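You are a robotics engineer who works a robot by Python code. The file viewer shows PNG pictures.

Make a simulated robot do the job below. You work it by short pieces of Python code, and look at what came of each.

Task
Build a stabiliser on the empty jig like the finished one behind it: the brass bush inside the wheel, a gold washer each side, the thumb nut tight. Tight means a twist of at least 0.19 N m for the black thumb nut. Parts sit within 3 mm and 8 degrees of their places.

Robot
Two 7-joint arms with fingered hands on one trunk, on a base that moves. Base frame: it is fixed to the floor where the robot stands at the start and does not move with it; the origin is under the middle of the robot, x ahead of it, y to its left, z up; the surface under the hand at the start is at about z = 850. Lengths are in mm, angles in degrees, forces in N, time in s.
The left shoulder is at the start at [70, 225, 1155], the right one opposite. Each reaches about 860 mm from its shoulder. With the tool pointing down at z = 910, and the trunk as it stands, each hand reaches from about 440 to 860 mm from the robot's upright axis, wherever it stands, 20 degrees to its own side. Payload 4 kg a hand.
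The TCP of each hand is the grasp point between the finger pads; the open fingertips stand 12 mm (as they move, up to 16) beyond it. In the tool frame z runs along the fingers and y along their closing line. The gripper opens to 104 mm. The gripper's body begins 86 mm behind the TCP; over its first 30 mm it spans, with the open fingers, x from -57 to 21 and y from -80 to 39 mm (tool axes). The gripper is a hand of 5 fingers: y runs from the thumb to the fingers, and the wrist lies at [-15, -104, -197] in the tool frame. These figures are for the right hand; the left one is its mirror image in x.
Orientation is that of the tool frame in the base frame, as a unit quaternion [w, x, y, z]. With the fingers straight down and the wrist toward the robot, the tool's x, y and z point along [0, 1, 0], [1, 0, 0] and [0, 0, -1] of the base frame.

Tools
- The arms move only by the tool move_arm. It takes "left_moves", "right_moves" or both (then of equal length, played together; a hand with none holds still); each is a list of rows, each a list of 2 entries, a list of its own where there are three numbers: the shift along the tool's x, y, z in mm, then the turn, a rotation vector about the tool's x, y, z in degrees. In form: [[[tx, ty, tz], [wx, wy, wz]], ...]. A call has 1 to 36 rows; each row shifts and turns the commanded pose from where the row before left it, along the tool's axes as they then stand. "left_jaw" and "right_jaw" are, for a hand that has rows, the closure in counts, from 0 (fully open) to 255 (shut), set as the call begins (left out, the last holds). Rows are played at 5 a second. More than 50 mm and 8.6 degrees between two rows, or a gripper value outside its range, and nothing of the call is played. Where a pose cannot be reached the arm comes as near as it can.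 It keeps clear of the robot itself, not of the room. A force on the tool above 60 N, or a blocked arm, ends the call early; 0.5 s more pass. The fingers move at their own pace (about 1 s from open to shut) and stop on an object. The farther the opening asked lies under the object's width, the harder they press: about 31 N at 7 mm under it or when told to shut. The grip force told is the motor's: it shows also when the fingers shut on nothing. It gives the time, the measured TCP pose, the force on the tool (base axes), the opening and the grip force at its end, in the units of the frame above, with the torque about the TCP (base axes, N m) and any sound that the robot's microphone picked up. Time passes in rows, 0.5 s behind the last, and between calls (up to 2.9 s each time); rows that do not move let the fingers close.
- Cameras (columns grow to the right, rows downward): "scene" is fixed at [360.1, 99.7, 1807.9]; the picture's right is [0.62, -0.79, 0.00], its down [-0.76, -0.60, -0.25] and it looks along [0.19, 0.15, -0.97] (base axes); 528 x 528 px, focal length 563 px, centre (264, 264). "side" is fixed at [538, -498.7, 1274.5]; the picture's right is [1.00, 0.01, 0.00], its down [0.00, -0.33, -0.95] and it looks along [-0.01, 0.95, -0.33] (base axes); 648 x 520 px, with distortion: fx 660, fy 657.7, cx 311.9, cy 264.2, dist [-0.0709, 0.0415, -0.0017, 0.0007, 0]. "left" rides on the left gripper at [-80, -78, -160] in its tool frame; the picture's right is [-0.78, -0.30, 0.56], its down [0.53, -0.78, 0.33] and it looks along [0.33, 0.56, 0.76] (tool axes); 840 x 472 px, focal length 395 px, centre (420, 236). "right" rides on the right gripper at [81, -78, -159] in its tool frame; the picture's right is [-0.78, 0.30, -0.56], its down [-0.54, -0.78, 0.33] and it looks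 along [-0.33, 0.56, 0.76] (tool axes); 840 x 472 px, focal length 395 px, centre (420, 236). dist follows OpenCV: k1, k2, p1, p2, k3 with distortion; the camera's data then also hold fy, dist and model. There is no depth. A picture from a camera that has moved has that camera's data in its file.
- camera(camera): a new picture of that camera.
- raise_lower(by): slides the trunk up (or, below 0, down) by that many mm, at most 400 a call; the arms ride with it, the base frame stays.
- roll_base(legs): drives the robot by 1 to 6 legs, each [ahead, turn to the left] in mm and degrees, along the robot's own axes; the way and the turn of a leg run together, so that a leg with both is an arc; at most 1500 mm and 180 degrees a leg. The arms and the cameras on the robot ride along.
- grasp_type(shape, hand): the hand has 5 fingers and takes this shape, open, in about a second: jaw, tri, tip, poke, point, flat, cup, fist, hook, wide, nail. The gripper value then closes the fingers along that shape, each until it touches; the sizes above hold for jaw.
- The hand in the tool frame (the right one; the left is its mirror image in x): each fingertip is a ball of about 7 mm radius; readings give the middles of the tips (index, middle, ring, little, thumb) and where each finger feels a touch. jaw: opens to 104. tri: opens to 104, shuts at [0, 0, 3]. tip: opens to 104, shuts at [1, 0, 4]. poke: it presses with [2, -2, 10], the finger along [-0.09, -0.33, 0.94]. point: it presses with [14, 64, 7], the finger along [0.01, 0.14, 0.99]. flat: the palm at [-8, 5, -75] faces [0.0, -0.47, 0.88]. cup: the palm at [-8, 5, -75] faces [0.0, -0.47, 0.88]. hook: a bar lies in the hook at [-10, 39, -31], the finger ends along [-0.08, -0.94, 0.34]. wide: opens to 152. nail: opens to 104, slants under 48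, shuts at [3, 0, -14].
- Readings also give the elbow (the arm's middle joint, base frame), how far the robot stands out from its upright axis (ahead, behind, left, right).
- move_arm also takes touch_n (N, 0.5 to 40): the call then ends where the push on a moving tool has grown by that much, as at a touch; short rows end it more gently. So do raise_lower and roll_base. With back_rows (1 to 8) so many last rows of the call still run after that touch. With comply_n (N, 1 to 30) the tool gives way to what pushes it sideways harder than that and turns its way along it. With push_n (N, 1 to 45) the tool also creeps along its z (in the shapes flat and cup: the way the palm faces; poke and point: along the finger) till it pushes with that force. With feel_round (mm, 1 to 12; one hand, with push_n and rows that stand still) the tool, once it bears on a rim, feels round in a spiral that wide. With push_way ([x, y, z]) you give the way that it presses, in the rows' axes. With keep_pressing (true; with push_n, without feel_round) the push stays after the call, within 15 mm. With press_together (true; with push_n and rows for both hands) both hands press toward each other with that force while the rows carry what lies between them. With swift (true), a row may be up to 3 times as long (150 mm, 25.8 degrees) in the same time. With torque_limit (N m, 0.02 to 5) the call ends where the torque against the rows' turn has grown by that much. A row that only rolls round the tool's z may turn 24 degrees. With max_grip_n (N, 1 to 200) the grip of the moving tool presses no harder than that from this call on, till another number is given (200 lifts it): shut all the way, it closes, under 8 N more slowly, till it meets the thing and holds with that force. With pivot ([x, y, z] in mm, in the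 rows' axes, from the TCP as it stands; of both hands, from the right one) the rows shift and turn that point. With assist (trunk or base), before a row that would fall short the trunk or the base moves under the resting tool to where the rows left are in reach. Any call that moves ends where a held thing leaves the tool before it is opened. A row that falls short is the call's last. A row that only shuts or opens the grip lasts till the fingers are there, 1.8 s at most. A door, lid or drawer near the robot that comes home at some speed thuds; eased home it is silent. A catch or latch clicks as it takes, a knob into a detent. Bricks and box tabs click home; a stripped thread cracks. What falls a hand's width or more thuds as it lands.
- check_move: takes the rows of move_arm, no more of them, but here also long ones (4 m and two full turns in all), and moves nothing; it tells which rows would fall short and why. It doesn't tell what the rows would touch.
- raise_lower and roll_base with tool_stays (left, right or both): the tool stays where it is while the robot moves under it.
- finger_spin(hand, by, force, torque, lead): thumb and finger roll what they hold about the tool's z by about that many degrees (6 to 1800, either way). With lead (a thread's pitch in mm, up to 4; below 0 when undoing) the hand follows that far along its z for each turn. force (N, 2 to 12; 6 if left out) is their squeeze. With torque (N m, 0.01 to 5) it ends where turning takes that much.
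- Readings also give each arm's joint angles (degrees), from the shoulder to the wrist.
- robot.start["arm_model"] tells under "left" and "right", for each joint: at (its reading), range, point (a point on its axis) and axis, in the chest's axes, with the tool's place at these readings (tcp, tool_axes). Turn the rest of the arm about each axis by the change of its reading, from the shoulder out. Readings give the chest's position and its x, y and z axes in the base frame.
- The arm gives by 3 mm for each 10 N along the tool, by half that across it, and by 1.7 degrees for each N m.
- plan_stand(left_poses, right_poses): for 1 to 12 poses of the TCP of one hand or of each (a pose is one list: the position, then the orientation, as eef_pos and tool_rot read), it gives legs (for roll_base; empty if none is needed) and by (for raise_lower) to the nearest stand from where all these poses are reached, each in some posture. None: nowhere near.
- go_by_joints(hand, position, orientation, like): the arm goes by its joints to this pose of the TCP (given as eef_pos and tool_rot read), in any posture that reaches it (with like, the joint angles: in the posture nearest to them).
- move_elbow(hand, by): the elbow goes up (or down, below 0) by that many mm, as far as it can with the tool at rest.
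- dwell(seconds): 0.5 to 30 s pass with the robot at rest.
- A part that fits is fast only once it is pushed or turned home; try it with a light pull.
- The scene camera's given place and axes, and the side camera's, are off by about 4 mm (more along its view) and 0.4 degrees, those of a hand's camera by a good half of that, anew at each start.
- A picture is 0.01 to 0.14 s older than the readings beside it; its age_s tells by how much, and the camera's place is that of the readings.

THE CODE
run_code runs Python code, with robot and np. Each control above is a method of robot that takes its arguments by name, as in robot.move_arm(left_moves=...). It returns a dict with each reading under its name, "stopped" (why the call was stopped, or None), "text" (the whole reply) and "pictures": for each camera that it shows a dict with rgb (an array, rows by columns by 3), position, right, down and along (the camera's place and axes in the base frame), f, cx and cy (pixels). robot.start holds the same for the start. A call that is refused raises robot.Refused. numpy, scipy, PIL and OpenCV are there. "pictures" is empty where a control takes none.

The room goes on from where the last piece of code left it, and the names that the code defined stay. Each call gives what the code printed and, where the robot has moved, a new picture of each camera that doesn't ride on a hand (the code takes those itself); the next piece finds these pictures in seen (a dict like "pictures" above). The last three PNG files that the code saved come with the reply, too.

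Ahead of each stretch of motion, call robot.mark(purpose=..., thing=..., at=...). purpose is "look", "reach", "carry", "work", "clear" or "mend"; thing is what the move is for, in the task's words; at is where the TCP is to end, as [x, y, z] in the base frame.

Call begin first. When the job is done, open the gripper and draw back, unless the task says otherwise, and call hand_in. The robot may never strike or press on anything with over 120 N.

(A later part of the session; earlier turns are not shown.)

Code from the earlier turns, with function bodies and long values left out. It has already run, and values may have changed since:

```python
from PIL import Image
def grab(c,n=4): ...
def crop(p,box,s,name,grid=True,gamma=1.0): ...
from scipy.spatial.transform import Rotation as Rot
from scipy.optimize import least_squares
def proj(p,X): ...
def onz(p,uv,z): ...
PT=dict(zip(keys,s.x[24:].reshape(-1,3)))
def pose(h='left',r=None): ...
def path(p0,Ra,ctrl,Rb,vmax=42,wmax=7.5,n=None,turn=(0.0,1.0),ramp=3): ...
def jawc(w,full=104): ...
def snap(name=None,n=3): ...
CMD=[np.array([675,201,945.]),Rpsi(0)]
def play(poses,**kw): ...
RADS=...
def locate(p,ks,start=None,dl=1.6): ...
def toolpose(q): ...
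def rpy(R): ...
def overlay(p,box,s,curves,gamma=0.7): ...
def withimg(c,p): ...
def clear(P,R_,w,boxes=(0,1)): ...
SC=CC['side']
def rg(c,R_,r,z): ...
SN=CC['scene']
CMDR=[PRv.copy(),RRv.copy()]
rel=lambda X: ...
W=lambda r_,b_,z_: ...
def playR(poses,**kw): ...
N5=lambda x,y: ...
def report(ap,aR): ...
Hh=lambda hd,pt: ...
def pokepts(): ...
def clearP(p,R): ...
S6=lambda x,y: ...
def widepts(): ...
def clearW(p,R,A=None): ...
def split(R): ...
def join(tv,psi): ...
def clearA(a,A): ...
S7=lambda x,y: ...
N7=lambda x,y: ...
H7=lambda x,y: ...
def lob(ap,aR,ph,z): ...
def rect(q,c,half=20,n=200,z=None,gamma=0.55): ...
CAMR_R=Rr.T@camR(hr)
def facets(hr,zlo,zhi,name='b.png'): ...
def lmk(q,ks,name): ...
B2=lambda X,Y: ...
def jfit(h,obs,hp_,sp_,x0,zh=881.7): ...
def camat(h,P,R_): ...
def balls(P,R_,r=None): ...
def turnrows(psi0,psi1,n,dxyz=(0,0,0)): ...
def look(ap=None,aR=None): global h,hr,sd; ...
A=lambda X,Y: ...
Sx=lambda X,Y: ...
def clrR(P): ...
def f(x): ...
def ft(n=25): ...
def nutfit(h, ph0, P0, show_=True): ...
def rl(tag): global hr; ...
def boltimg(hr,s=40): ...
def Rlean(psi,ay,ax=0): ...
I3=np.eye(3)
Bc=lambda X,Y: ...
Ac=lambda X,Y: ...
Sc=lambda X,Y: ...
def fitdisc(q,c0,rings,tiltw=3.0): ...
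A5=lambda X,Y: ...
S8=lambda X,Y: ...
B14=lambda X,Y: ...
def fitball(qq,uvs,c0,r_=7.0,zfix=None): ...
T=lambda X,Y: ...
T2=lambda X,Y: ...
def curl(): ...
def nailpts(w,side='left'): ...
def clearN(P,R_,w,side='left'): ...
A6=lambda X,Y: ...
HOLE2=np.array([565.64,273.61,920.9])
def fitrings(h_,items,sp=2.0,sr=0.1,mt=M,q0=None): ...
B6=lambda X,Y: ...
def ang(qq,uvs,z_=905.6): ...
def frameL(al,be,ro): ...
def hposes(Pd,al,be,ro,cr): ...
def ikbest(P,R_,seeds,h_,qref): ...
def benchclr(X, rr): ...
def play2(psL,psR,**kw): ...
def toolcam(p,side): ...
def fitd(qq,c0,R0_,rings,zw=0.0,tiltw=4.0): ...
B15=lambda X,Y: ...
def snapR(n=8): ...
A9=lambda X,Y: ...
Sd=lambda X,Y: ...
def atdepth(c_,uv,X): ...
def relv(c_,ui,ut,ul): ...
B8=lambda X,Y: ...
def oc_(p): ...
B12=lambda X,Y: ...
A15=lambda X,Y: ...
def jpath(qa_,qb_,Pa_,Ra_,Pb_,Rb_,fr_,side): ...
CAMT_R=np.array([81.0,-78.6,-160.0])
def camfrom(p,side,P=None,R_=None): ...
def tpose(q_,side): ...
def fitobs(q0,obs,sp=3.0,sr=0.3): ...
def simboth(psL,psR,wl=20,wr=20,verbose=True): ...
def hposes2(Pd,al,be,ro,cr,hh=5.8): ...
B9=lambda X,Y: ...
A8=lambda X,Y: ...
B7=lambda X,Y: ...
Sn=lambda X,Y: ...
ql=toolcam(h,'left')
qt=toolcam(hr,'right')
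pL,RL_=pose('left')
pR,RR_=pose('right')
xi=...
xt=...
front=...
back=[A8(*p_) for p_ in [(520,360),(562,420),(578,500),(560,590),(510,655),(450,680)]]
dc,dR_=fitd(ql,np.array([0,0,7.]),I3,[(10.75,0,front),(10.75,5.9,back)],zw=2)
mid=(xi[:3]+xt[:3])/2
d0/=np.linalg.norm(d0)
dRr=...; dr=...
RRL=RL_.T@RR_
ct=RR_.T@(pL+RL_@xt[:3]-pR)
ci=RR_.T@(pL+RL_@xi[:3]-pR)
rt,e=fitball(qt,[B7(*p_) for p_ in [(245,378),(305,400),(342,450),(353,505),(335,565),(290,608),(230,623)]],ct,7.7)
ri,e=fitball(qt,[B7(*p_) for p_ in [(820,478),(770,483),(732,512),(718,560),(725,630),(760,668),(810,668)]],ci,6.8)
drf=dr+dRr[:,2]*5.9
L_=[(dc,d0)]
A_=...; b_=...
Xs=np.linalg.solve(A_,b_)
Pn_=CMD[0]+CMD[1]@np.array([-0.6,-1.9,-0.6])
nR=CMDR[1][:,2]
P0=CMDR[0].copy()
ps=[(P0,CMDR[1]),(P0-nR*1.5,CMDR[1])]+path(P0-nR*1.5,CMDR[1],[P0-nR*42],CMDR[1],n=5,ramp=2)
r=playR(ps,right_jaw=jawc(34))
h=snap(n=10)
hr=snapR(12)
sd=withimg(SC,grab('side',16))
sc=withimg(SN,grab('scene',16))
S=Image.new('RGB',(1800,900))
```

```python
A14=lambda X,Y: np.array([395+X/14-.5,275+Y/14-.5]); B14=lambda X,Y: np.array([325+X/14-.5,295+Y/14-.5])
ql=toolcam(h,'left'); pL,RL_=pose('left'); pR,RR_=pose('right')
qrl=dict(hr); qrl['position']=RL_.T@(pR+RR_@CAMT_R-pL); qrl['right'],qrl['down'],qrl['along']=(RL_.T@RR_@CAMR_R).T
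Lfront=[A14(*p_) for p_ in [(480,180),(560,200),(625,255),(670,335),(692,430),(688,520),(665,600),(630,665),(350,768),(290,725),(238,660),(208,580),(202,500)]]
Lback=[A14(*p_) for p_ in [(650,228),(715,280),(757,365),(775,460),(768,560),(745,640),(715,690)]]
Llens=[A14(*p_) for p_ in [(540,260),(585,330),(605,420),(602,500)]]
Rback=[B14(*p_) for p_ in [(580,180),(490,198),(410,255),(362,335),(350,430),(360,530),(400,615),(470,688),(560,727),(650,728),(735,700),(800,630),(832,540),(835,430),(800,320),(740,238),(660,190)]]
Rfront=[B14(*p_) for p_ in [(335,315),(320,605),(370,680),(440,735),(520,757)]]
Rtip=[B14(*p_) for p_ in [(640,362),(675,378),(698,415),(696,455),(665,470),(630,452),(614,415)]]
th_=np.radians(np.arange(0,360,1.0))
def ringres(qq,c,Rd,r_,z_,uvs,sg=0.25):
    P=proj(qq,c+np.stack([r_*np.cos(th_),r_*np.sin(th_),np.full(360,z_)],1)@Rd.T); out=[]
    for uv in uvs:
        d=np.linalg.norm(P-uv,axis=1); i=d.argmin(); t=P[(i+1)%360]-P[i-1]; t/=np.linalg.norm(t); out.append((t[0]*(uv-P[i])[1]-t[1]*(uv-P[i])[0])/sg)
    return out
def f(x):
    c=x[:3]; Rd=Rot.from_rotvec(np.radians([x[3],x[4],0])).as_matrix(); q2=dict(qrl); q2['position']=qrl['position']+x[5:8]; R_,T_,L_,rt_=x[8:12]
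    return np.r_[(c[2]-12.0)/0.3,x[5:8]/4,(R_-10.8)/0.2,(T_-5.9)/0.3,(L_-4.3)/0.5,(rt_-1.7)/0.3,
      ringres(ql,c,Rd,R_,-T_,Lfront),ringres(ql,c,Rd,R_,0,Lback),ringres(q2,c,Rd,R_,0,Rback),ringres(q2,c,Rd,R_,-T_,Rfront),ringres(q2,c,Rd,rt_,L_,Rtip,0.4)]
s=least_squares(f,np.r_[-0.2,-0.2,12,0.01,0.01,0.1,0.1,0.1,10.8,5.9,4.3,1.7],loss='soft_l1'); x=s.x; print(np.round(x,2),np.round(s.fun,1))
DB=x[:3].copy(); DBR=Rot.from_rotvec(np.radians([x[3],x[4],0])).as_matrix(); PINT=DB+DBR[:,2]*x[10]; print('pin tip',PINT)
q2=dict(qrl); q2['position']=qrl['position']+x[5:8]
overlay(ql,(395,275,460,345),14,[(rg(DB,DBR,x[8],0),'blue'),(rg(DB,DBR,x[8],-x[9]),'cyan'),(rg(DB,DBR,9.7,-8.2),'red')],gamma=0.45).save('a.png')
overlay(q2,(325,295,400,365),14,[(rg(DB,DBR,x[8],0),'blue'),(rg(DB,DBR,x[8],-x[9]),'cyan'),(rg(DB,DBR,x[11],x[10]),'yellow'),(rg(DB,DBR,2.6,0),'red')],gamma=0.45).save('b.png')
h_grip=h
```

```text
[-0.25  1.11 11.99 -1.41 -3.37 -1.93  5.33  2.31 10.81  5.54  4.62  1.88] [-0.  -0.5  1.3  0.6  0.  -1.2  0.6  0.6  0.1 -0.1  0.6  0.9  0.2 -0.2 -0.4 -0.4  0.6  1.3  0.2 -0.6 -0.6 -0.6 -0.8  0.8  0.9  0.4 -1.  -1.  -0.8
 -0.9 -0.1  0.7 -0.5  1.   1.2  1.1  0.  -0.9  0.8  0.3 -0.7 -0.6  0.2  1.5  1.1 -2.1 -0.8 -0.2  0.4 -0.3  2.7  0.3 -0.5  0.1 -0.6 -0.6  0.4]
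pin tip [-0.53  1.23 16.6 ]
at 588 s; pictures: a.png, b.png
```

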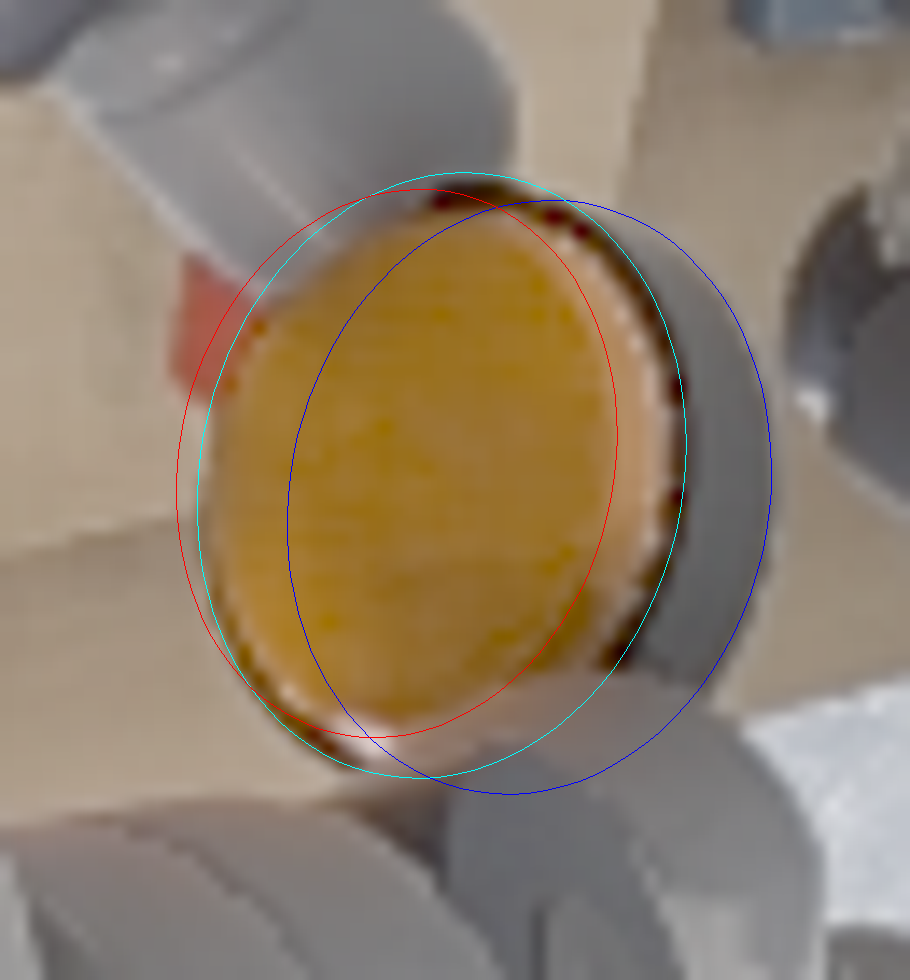

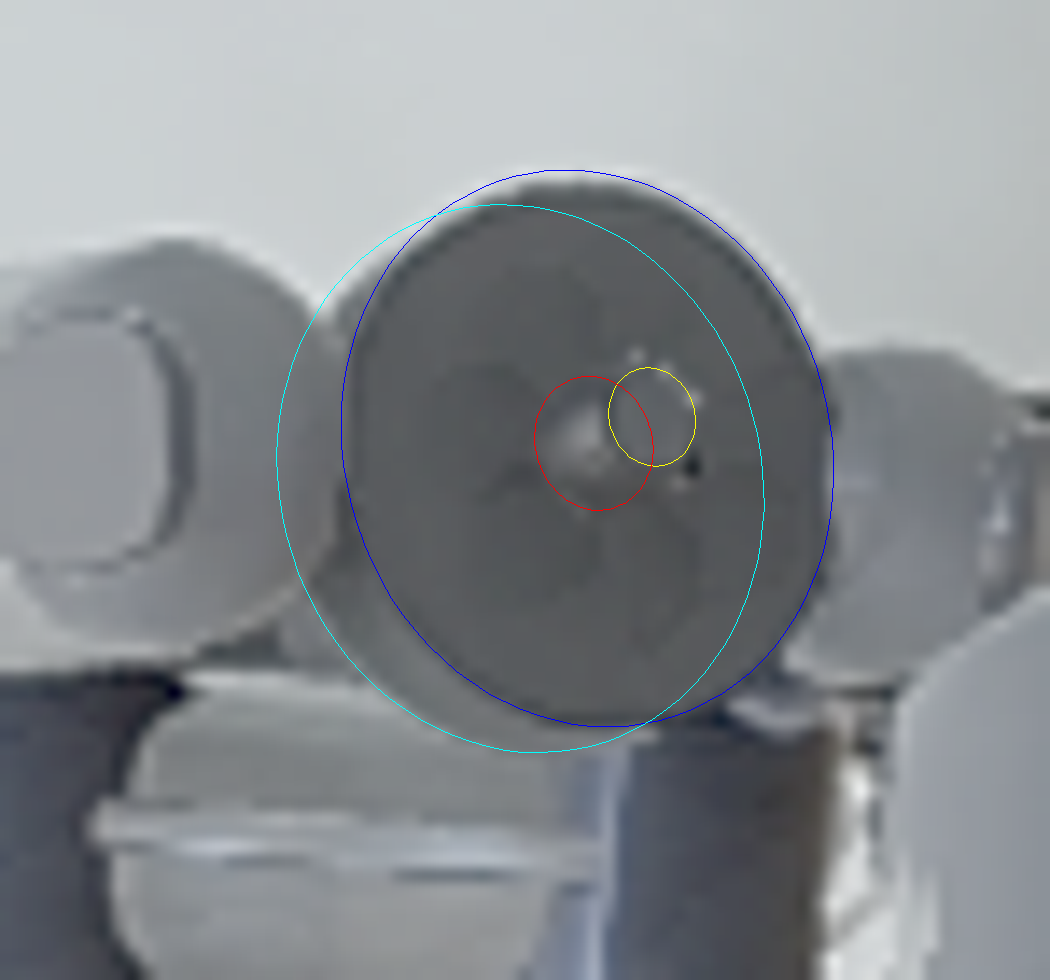

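```python
DB=np.array([-0.7,0.65,11.6]); pd_=np.array([-0.05,0.02,1]); pd_/=np.linalg.norm(pd_); PINT=DB+pd_*4.5
Ri=Rlean(24.5,0,0); Ri=Rot.align_vectors([[0,0,-1.]],[Ri@pd_])[0].as_matrix()@Ri
Pi=HOLE2-Ri@DB; Ph=Pi+[0,0,4.5+13]; print(rpy(Ri),Pi,clear(Pi,Ri,26,(0,1,3,4)))
P0=CMD[0].copy(); N=26
psL=path(P0,CMD[1],[P0+[-5,25,25],np.array([640,235,1075.]),Ph+np.array([2,14,100]),Ph+np.array([-1,3,42]),Ph],Ri,n=N,turn=(0.03,0.66),ramp=4)
PRrest=np.array([505,-140,1005.])
psR=path(CMDR[0],CMDR[1],[CMDR[0]+[-25,-70,0],PRrest],CMDR[1],n=14,ramp=3); psR=psR+[psR[-1]]*(N-14)
print([clear(p_,R_n,18,(0,1,3,4)) for p_,R_n in psL])
simboth(psL,psR,18,34)
```

```text
[ 2.86  1.14 24.53] [565.21 273.55 932.53] 12.7
[24.0, 25.0, 29.2, 34.6, 37.1, 45.1, 56.9, 68.2, 72.2, 71.5, 73.0, 74.6, 74.0, 71.4, 67.5, 63.6, 59.6, 54.0, 46.7, 39.3, 34.0, 32.1, 31.1, 24.4, 20.0, 18.5]
[ 679.  100. 1015.] [ 683.   49. 1007.] jig 22.9 158.2 bench 85 55 hands 61 ik 0.0
[ 678.  104. 1019.] [ 678.   37. 1007.] jig 24.1 166.5 bench 89 58 hands 77 ik 0.0
[ 676.  111. 1024.] [ 667.   19. 1007.] jig 29.0 179.5 bench 98 62 hands 101 ik 0.0
[ 673.  122. 1031.] [ 653.    0. 1007.] jig 39.1 194.5 bench 113 67 hands 130 ik 0.0
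[ 669.  135. 1037.] [ 638.  -18. 1007.] jig 43.3 210.0 bench 129 70 hands 160 ik 0.0
[ 665.  147. 1043.] [ 622.  -36. 1006.] jig 51.1 226.0 bench 144 76 hands 190 ik 0.0
[ 661.  160. 1048.] [ 605.  -53. 1006.] jig 62.1 242.7 bench 157 82 hands 220 ik 0.0
[ 656.  173. 1052.] [ 588.  -69. 1006.] jig 72.8 260.0 bench 166 97 hands 250 ik 0.0
[ 651.  186. 1056.] [ 571.  -85. 1006.] jig 82.8 277.5 bench 175 103 hands 279 ik 0.0
[ 645.  199. 1059.] [ 553. -101. 1006.] jig 89.6 293.5 bench 184 109 hands 308 ik 0.0
[ 639.  211. 1061.] [ 535. -116. 1005.] jig 92.5 310.2 bench 188 118 hands 336 ik 0.0
[ 632.  224. 1063.] [ 519. -129. 1005.] jig 93.8 325.2 bench 191 129 hands 362 ik 0.0
[ 624.  236. 1063.] [ 509. -137. 1005.] jig 93.2 334.6 bench 193 137 hands 379 ik 0.0
[ 615.  247. 1062.] [ 505. -140. 1005.] jig 91.1 338.2 bench 193 140 hands 379 ik 0.0
[ 605.  257. 1060.] [ 505. -140. 1005.] jig 87.3 338.2 bench 192 140 hands 362 ik 0.0
[ 595.  266. 1055.] [ 505. -140. 1005.] jig 82.5 338.2 bench 188 140 hands 342 ik 0.0
[ 585.  273. 1047.] [ 505. -140. 1005.] jig 76.7 338.2 bench 180 140 hands 330 ik 0.0
[ 576.  277. 1036.] [ 505. -140. 1005.] jig 69.2 338.2 bench 169 140 hands 328 ik 0.0
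[ 571.  279. 1023.] [ 505. -140. 1005.] jig 59.6 338.2 bench 156 140 hands 322 ik 0.0
[ 567.  278. 1009.] [ 505. -140. 1005.] jig 49.1 338.2 bench 142 140 hands 315 ik 0.0
[566. 277. 995.] [ 505. -140. 1005.] jig 39.3 338.2 bench 128 140 hands 307 ik 0.0
[565. 276. 980.] [ 505. -140. 1005.] jig 31.5 338.2 bench 113 140 hands 300 ik 0.0
[565. 275. 967.] [ 505. -140. 1005.] jig 28.0 338.2 bench 100 140 hands 294 ik 0.0
[565. 274. 958.] [ 505. -140. 1005.] jig 27.3 338.2 bench 91 140 hands 289 ik 0.0
[565. 274. 952.] [ 505. -140. 1005.] jig 26.9 338.2 bench 85 140 hands 287 ik 0.0
[565. 274. 950.] [ 505. -140. 1005.] jig 26.8 338.2 bench 83 140 hands 286 ik 0.0
[ 108.   52. -112.  110.   61.  -77.   86.] [  73.   67. -107.  109. -117.  -40.  -90.]
max row 23.8 6.5
every row is in reach
at 588 s; pictures: scene, side
```

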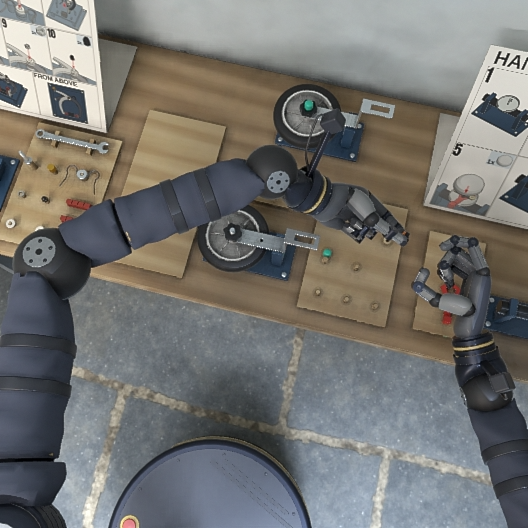

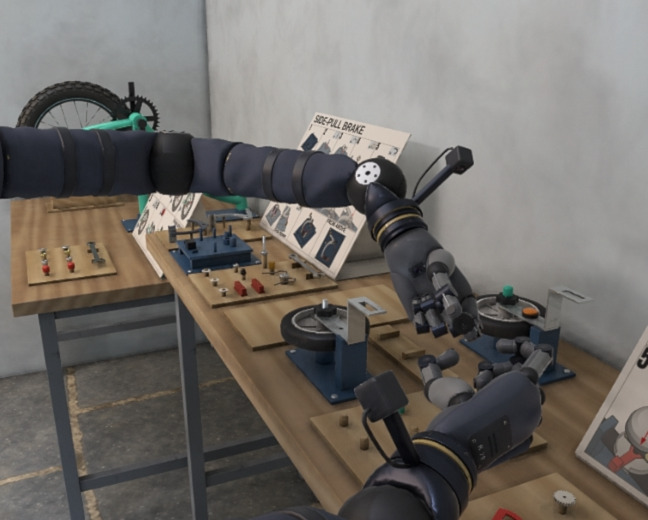

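```python
robot.mark(purpose='carry',thing='orange reflector',at=[float(x) for x in Pi])
r=play2(psL,psR)
h1=snap(4)
Image.fromarray(h1['rgb']).save('h1.png')
print(pose('left'))
```

```text
t 593.1 stop None | pos [565.4 274.  948.4] rpy [ 2.65  0.75 24.51] F [0.3, -0.3, -0.4] T [0.0, 0.04, 0.03] w 14.7 gf 5.8
    left_fingertips: [[0.0, 15.2, 3.6], [7.7, -2.1, -59.2], [24.5, -4.5, -64.5], [36.7, -5.1, -70.7], [0.2, -16.6, 2.9]]
    left_touch: [[0.6, 11.4, 3.8], -, -, -, [0.2, -11.2, 3.3]]
    left joints allow a turn about the tool's z of: [220.0, -120.0]
    right joints allow a turn about the tool's z of: [50.0, -130.0]
t 593.1 stop None | pos [ 502.9 -139.6 1003.1] rpy [ 94.96 -13.33  -1.45] F [1.2, 0.3, 0.2] T [0.01, 0.01, -0.03] w 33.8 gf 0.0
    right_fingertips: [[2.6, 23.6, -14.1], [-9.6, -4.0, -46.6], [-25.2, -7.0, -54.6], [-35.9, -7.8, -61.4], [1.7, -25.3, -15.0]]
    left joints allow a turn about the tool's z of: [220.0, -120.0]
    right joints allow a turn about the tool's z of: [50.0, -130.0]
(array([565.4, 274. , 948.4]), array([[-0.41,  0.91, -0.03],
       [ 0.91,  0.41,  0.04],
       [ 0.05, -0.01, -1.  ]]))
at 593 s; pictures: scene, side, h1.png
```

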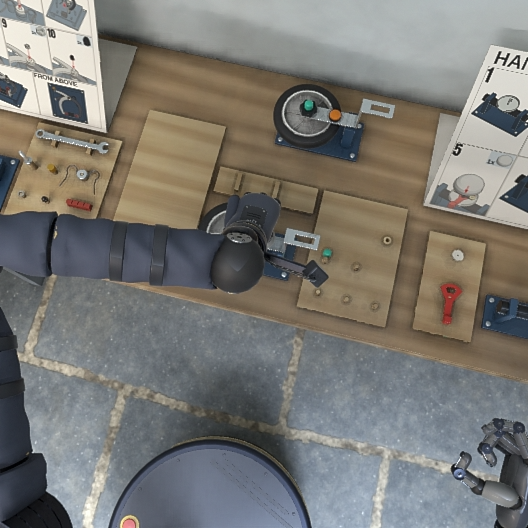

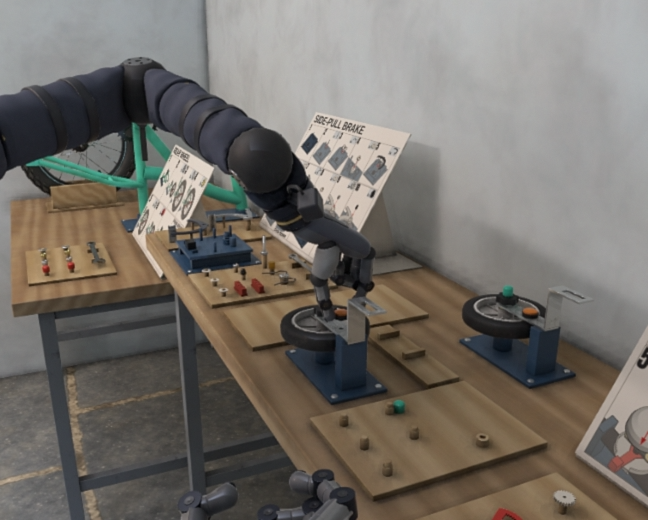

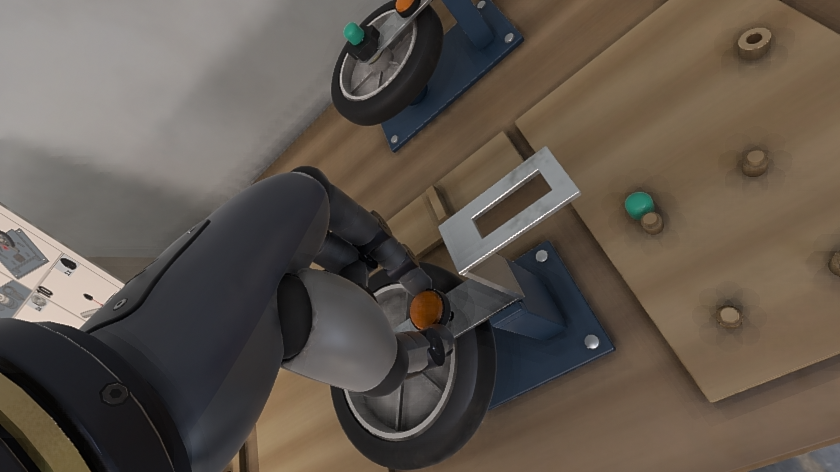

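```python
box=(380,250,500,380)
a=crop(h_grip,box,7,'a.png',gamma=0.6); b=crop(h1,box,7,'b.png',gamma=0.6)
im=Image.new('RGB',(a.width*2,a.height)); im.paste(a,(0,0)); im.paste(b,(a.width,0)); im.save('ab.png')
print(DB,pd_,PINT,HOLE2)
print({k:v for k,v in PT.items()})
print(RADS)
```

```text
[-0.7   0.65 11.6 ] [-0.05  0.02  1.  ] [-0.92  0.74 16.09] [565.64 273.61 920.9 ]
{'jA': array([555.86, 368.06, 854.34]), 'jB': array([500.02, 342.47, 853.55]), 'jC': array([613.1 , 243.41, 854.39]), 'jD': array([556.89, 217.82, 853.86]), 'sock': array([544.82, 317.74, 885.97]), 'brB': array([697.12, 271.83, 857.74]), 'brS': array([716.09, 227.73, 857.82]), 'bolt': array([675.13, 201.63, 916.22]), 'nut': array([690.34, 158.07, 867.34]), 'refl': array([715.36, 112.56, 872.  ]), 'cap': array([634.03, 180.8 , 867.37]), 'w1': array([573.62, 134.65, 856.54]), 'bush': array([607.64,  60.93, 892.12]), 'p1': array([566.15, 151.78, 867.42]), 'p2': array([586.65, 106.27, 868.56]), 'p3': array([643.3 , 126.76, 867.94]), 'p4': array([620.06, 176.48, 868.  ]), 'FL': array([527.36, 166.25, 853.25]), 'FR': array([591.22,  26.21, 854.3 ]), 'BR': array([789.69, 117.41, 854.1 ]), 'tBL': array([742.31, 196.68, 913.93]), 'tBR': array([763.66, 148.37, 913.69]), 'tFR': array([742.74, 138.82, 913.39]), 'tFL': array([720.87, 186.82, 913.61]), 'w2': array([644.13, 107.41, 857.01]), 'hub': array([478.72, 444.4 , 879.62]), 'mcap': array([800.47, 357.69, 945.47]), 'mrefl': array([820.49, 314.15, 928.6 ]), 'mB': array([756.31, 382.46, 853.15]), 'mD': array([812.73, 257.68, 853.71]), 'mC': array([869.52, 282.98, 854.11]), 'ho': array([714.6, 112.8, 864.5])}
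{'nut': 4.32, 'w2': 10.75, 'w1': 10.75, 'brS': 3.2, 'jC': 4.03, 'jA': 4.03, 'jB': 4.03, 'jD': 4.03, 'p3': 3.3, 'p2': 3.4, 'p4': 3.5, 'p1': 3.4, 'refl': 9.9, 'mB': 4.03, 'hub': 6.1, 'brB': 4.5}
at 593 s; pictures: a.png, b.png, ab.png
```

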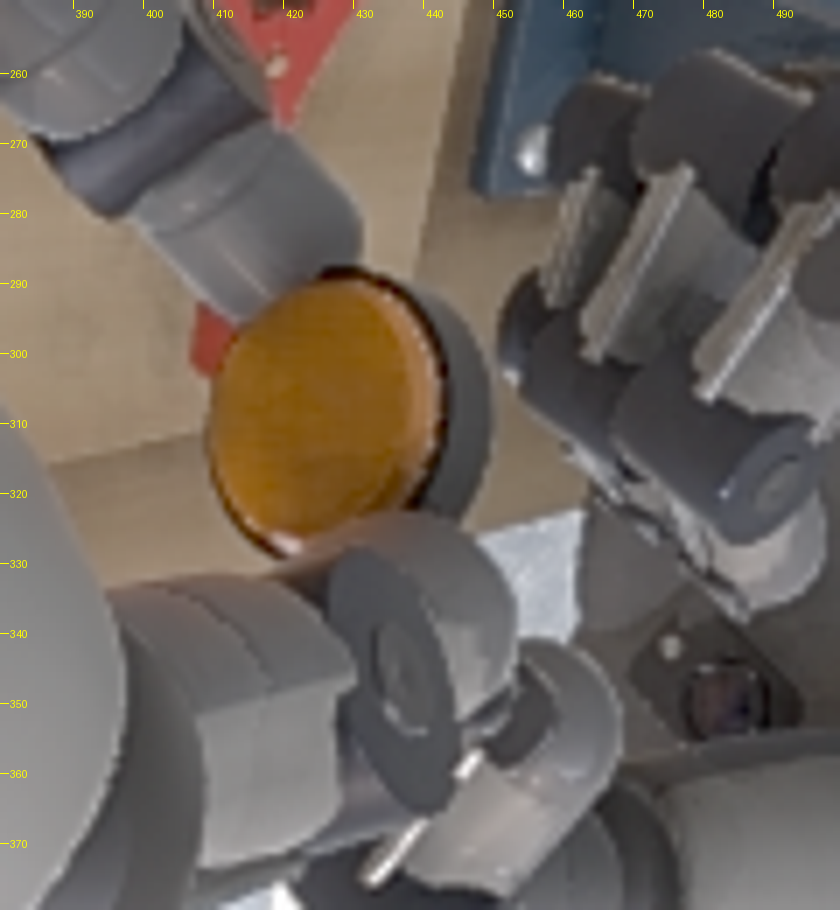

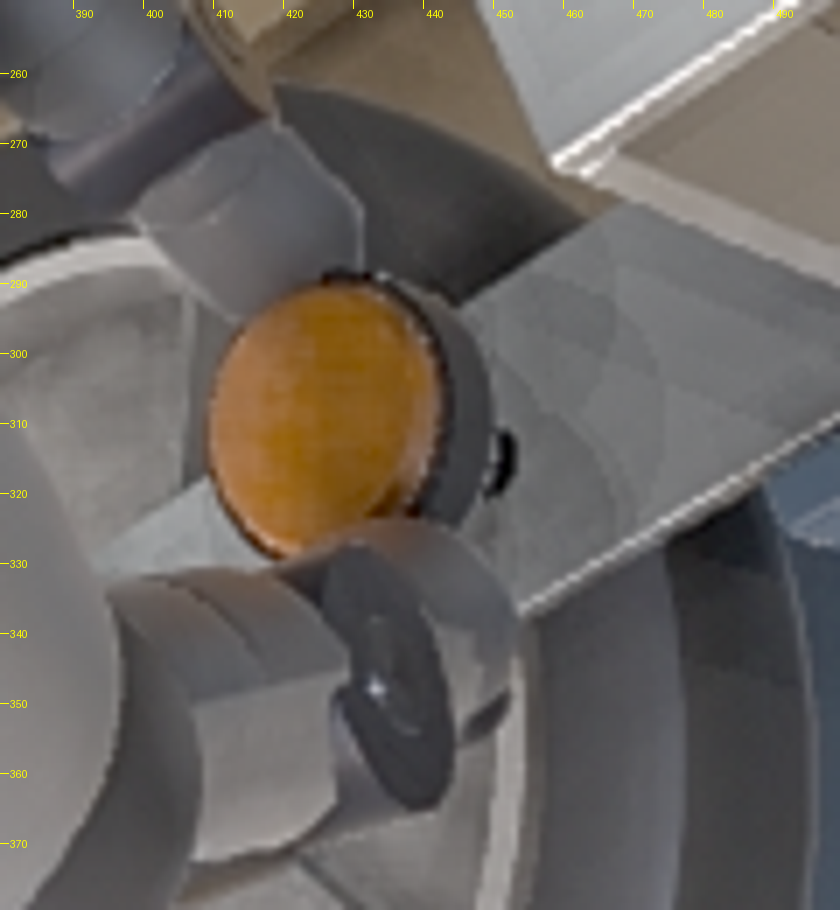

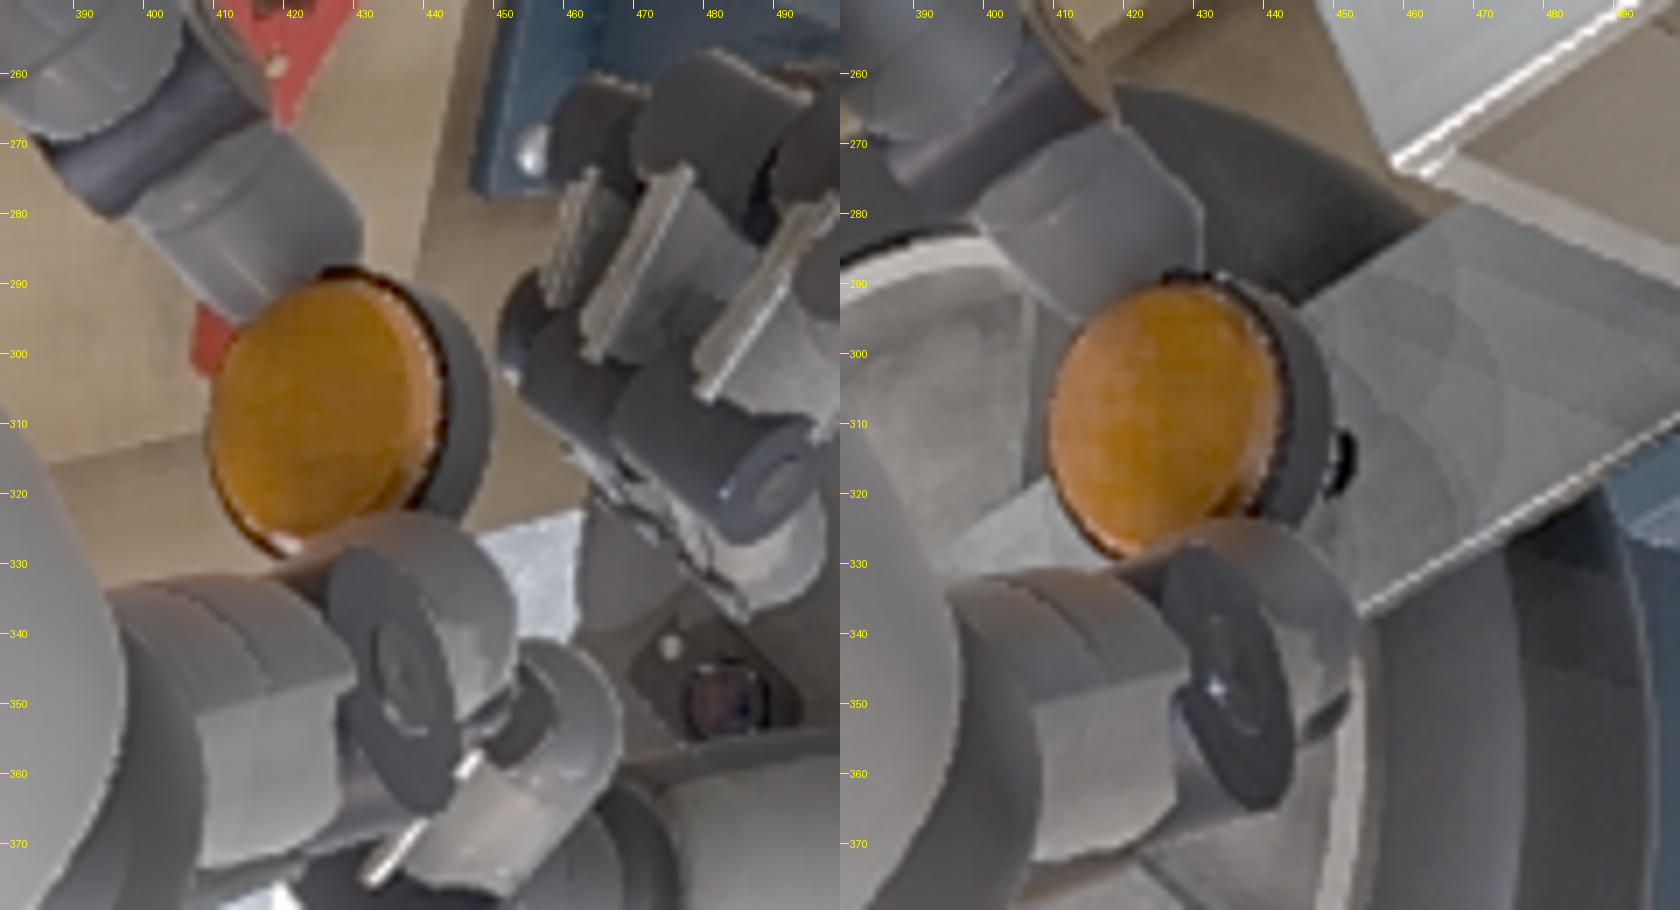

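```python
q1=locate(h1,['jC','jD','p4','p3','p1','mB'])
print(toolpose(q1))
```

```text
   jC [-1.31  0.25] 0.09;   jD [-1.4   0.18] 0.06;   p4 [-0.32  0.48] 0.16;   p3 [-0.51 -0.26] 0.05;   p1 [-1.16 -0.26] 0.11;   mB [-0.54  1.43] 0.12;
  d [ 1.31  0.13 -1.59  0.03 -0.02 -0.1 ] res 1.0513013081301779 tcp [564.21 273.94 948.17] cmd [565.21 273.55 950.03]
(array([565.32, 273.59, 948.13]), array([[-0.41,  0.91, -0.03],
       [ 0.91,  0.41,  0.04],
       [ 0.05, -0.01, -1.  ]]))
at 593 s; pictures: none, as the robot has not moved
```

```python
th=np.radians(np.arange(0,361,3.0))
def reflc(q):
    T,R_=toolpose(q); c=T+R_@DB; a=R_@(pd_/np.linalg.norm(pd_))
    x=np.cross([0,1,0],a); x/=np.linalg.norm(x); Rd=np.stack([x,np.cross(a,x),a],1)
    return c,Rd
c,Rd=reflc(q1); print(c,Rd[:,2],'tip',c+4.5*Rd[:,2],'hole',HOLE2, rel(c+4.5*Rd[:,2])-rel(HOLE2))
edge=lambda b_: np.array([W(s,b_,920.9) for s in (20,87)])
box=(385,255,505,350)
overlay(h1|{k:q1[k] for k in ('position','right','down','along')},box,10,[(rg(HOLE2,np.eye(3),3.2,0),'red'),(rg(c,Rd,10.8,0),'cyan'),(rg(c,Rd,10.8,-5.7),'cyan'),(rg(c,Rd,9.8,-8),'yellow'),(rg(c,Rd,1.8,4.5),'lime'),(edge(11.6),'lime'),(edge(-11.6),'lime')],gamma=0.6).save('a.png')
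crop(h1,(435,295,470,335),24,'b.png',gamma=0.6)
print(rel(HOLE2))
```

```text
[565.83 273.63 936.5 ] [ 0.01 -0.   -1.  ] tip [565.86 273.62 932.  ] hole [565.64 273.61 920.9 ] [ 0.08  0.2  11.1 ]
[ 48.67   0.64 920.9 ]
at 593 s; pictures: a.png, b.png
```

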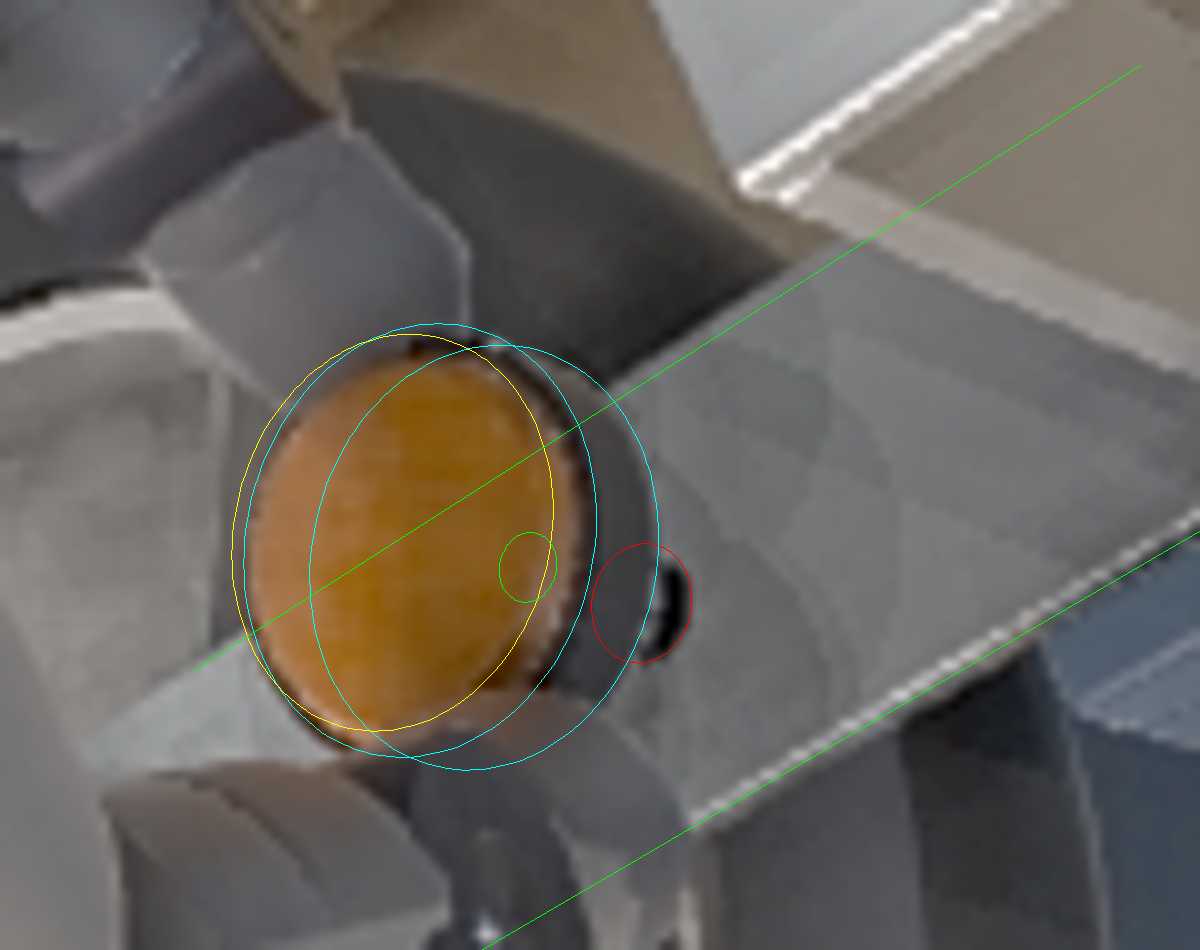

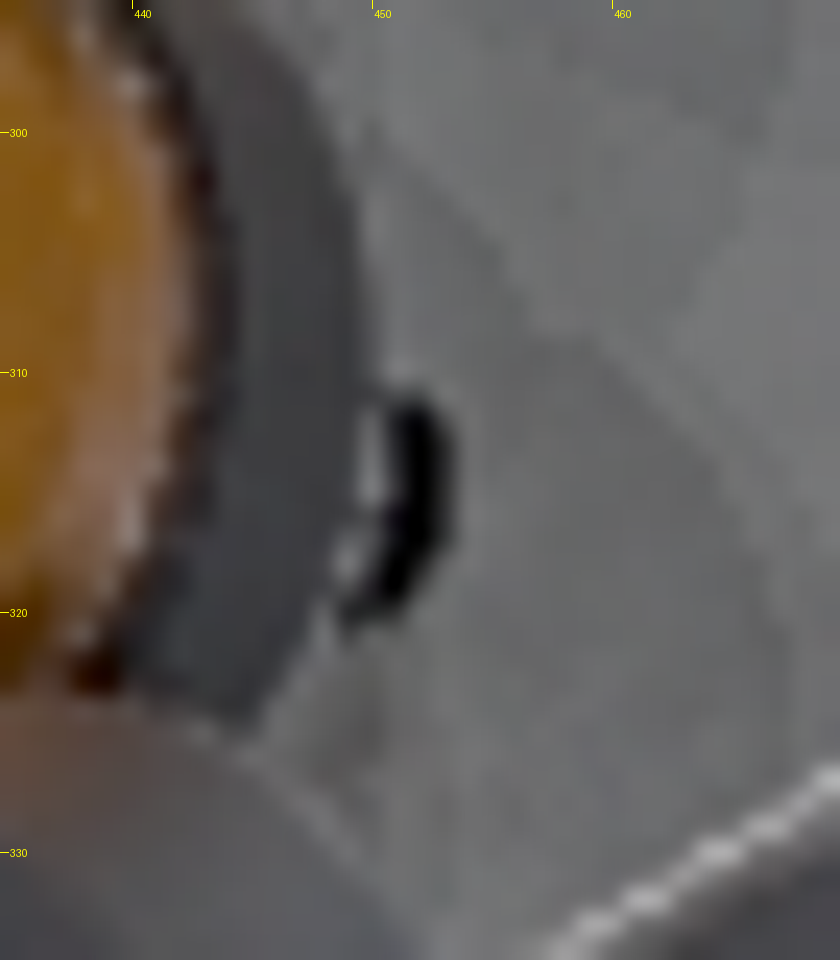

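```python
box=(402,282,458,338)
overlay(q1|{'rgb':h1['rgb']},box,20,[],gamma=0.6).save('a.png')
overlay(q1|{'rgb':h_grip['rgb']},box,20,[],gamma=0.6).save('b.png')
```

```text
at 593 s; pictures: a.png, b.png
```

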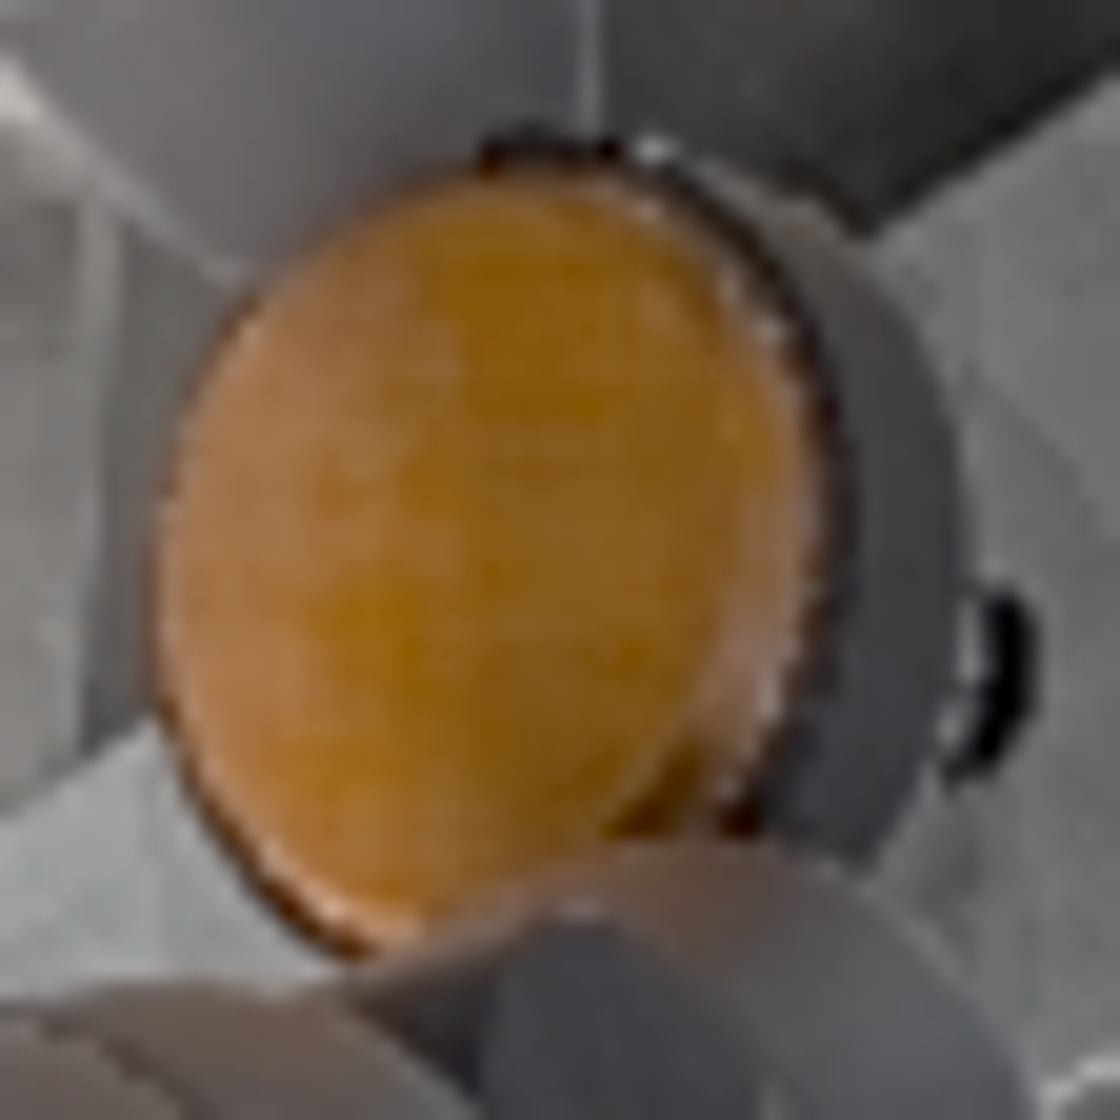

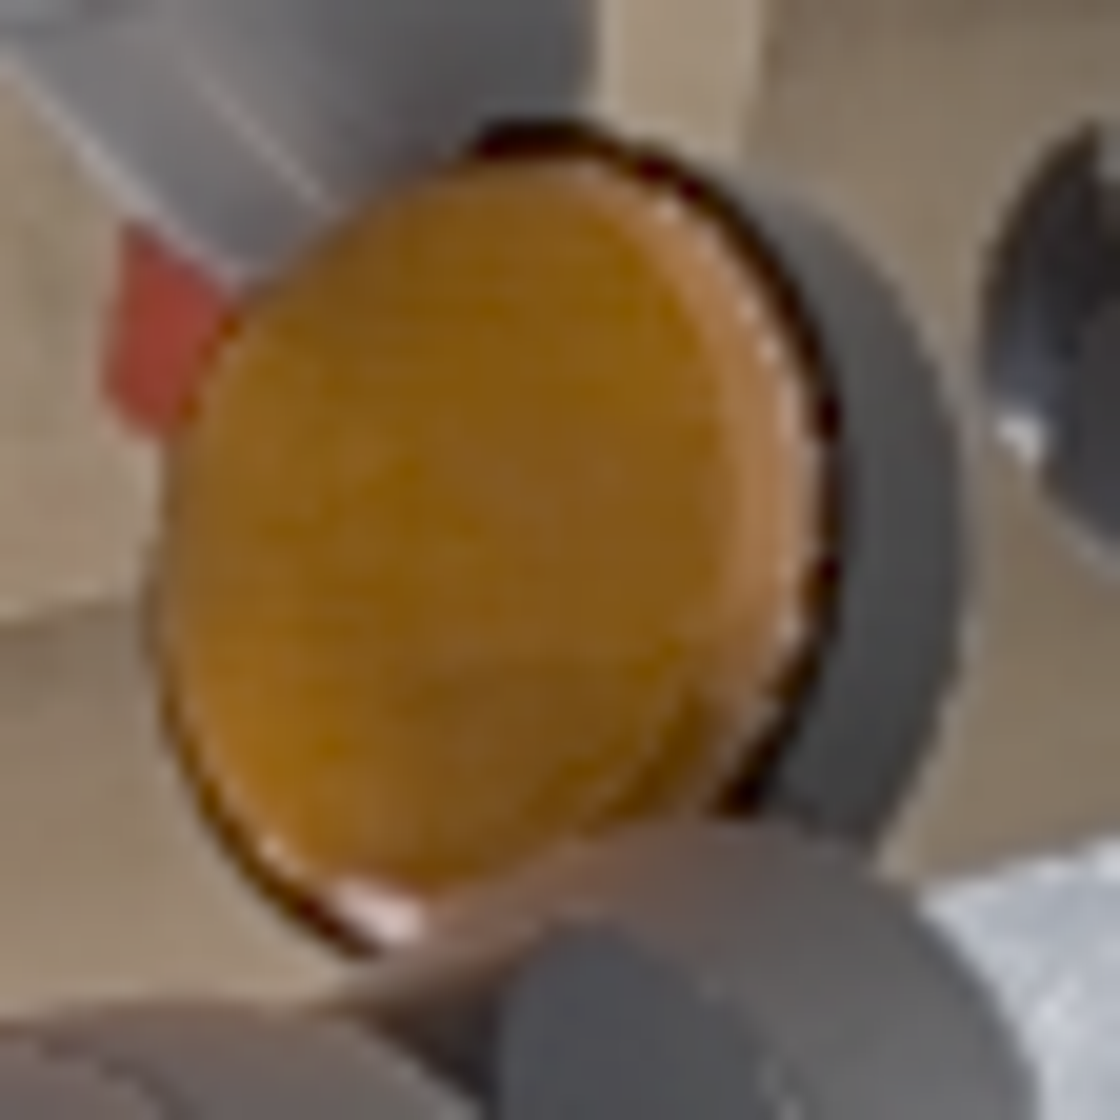

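```python
o=np.array([402,282]); U=lambda L: [o+np.array(p)/20. for p in L]
top=U([(520,128),(600,135),(700,180),(790,275),(845,420),(858,520),(835,655),(790,760),(150,690),(178,770),(230,855),(310,938),(143,600)])
bot=U([(880,265),(925,340),(960,450),(968,540),(955,660),(925,770),(885,850)])
for zw in (2.0,0.5):
    c2,Rd2=fitd(q1,c,Rd,[(10.8,-5.7,top),(10.8,0,bot)],zw=zw,tiltw=3.0)
    tip=c2+4.5*Rd2[:,2]; print(' back',c2,'dir',Rd2[:,2],'tip',tip,'d rel hole',rel(tip)-rel(HOLE2))
# hole arc
hp=U([(1000,583),(1030,610),(1043,660),(1032,720),(1003,770),(955,790)])
Pz=np.array([onz(q1,u,920.9) for u in hp])
for R_ in (3.2,3.0,2.75):
    s=least_squares(lambda x: np.linalg.norm(Pz[:,:2]-x,axis=1)-R_,HOLE2[:2]); print(R_,s.x,s.fun.round(2),rel(np.r_[s.x,920.9]))
box=(395,275,465,345)
overlay(q1|{'rgb':h1['rgb']},box,14,[(rg(HOLE2,np.eye(3),3.2,0),'red'),(rg(c2,Rd2,10.8,0),'cyan'),(rg(c2,Rd2,10.8,-5.7),'cyan'),(rg(c2,Rd2,9.8,-5.7),'yellow'),(rg(c2,Rd2,1.8,4.5),'lime')],gamma=0.6).save('a.png')
T1,R1=toolpose(q1); print('in tool',R1.T@(c2-T1),R1.T@Rd2[:,2])
```

```text
[565.7  274.21 935.86  -0.76  -0.91] [ 1.3 -0.3 -0.3  1.2  0.8  0.3 -0.3 -0.3 -1.1 -0.1  0.7 -0.5  0.4  1.4  0.6 -0.1 -0.9 -0.   0.7  1.2  1.4  0.1 -1. ]
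 back [565.7  274.21 935.86] dir [ 0.02  0.01 -1.  ] tip [565.8  274.26 931.36] d rel hole [-0.52  0.42 10.46]
[565.87 274.92 934.87  -1.28  -0.43] [ 0.8 -0.4 -0.1  0.6  0.4  0.2 -0.1  0.  -0.8 -0.   0.7 -0.7  0.2  1.1  0.1 -0.3 -1.4 -0.4  0.4  0.9  1.2 -0.2 -1.4]
 back [565.87 274.92 934.87] dir [ 0.01  0.02 -1.  ] tip [565.93 275.01 930.37] d rel hole [-1.15  0.85  9.47]
3.2 [565.34 273.65] [-0.14  0.05  0.04 -0.02  0.07 -0.13] [ 48.51   0.38 920.9 ]
3.0 [565.28 273.39] [-0.04  0.07 -0.   -0.08  0.07 -0.02] [ 48.72   0.22 920.9 ]
2.75 [565.2  273.08] [ 0.12  0.11 -0.05 -0.14  0.09  0.15] [ 48.97   0.03 920.9 ]
in tool [ 0.39  1.25 13.28] [-0.03  0.04  1.  ]
at 593 s; pictures: a.png
```

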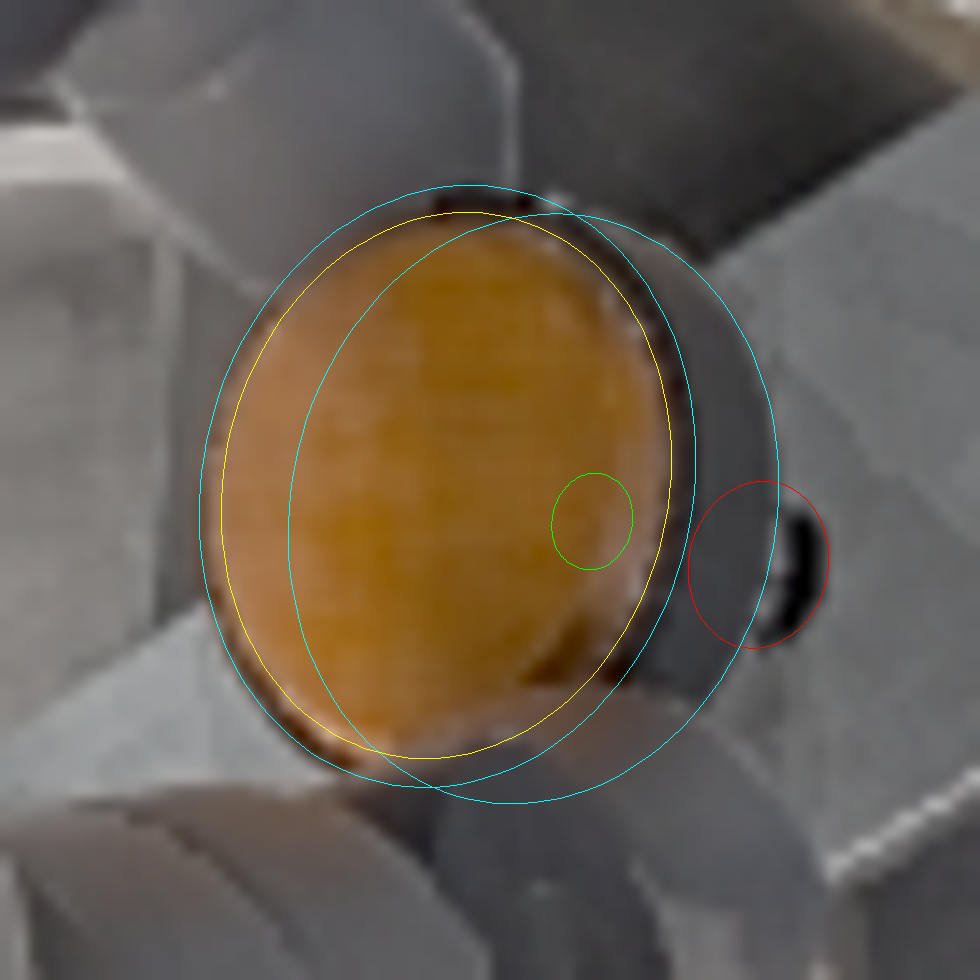

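```python
sd=withimg(SC,grab('side',12))
print(proj(sd,c),proj(sd,HOLE2))
box=(305,285,375,340)
def curves(cc,RR): return [(rg(HOLE2,np.eye(3),3.2,0),'red'),(rg(cc,RR,10.8,0),'cyan'),(rg(cc,RR,10.8,-5.7),'cyan'),(rg(cc,RR,9.8,-8),'yellow'),(rg(cc,RR,1.8,4.5),'lime'),(edge(11.6),'lime'),(edge(-11.6),'lime')]
overlay(sd,box,16,[],gamma=0.55).save('a.png')
overlay(sd,box,16,curves(c,Rd),gamma=0.55).save('b.png')
```

```text
[341.43 317.23] [341.11 328.35]
at 593 s; pictures: a.png, b.png
```

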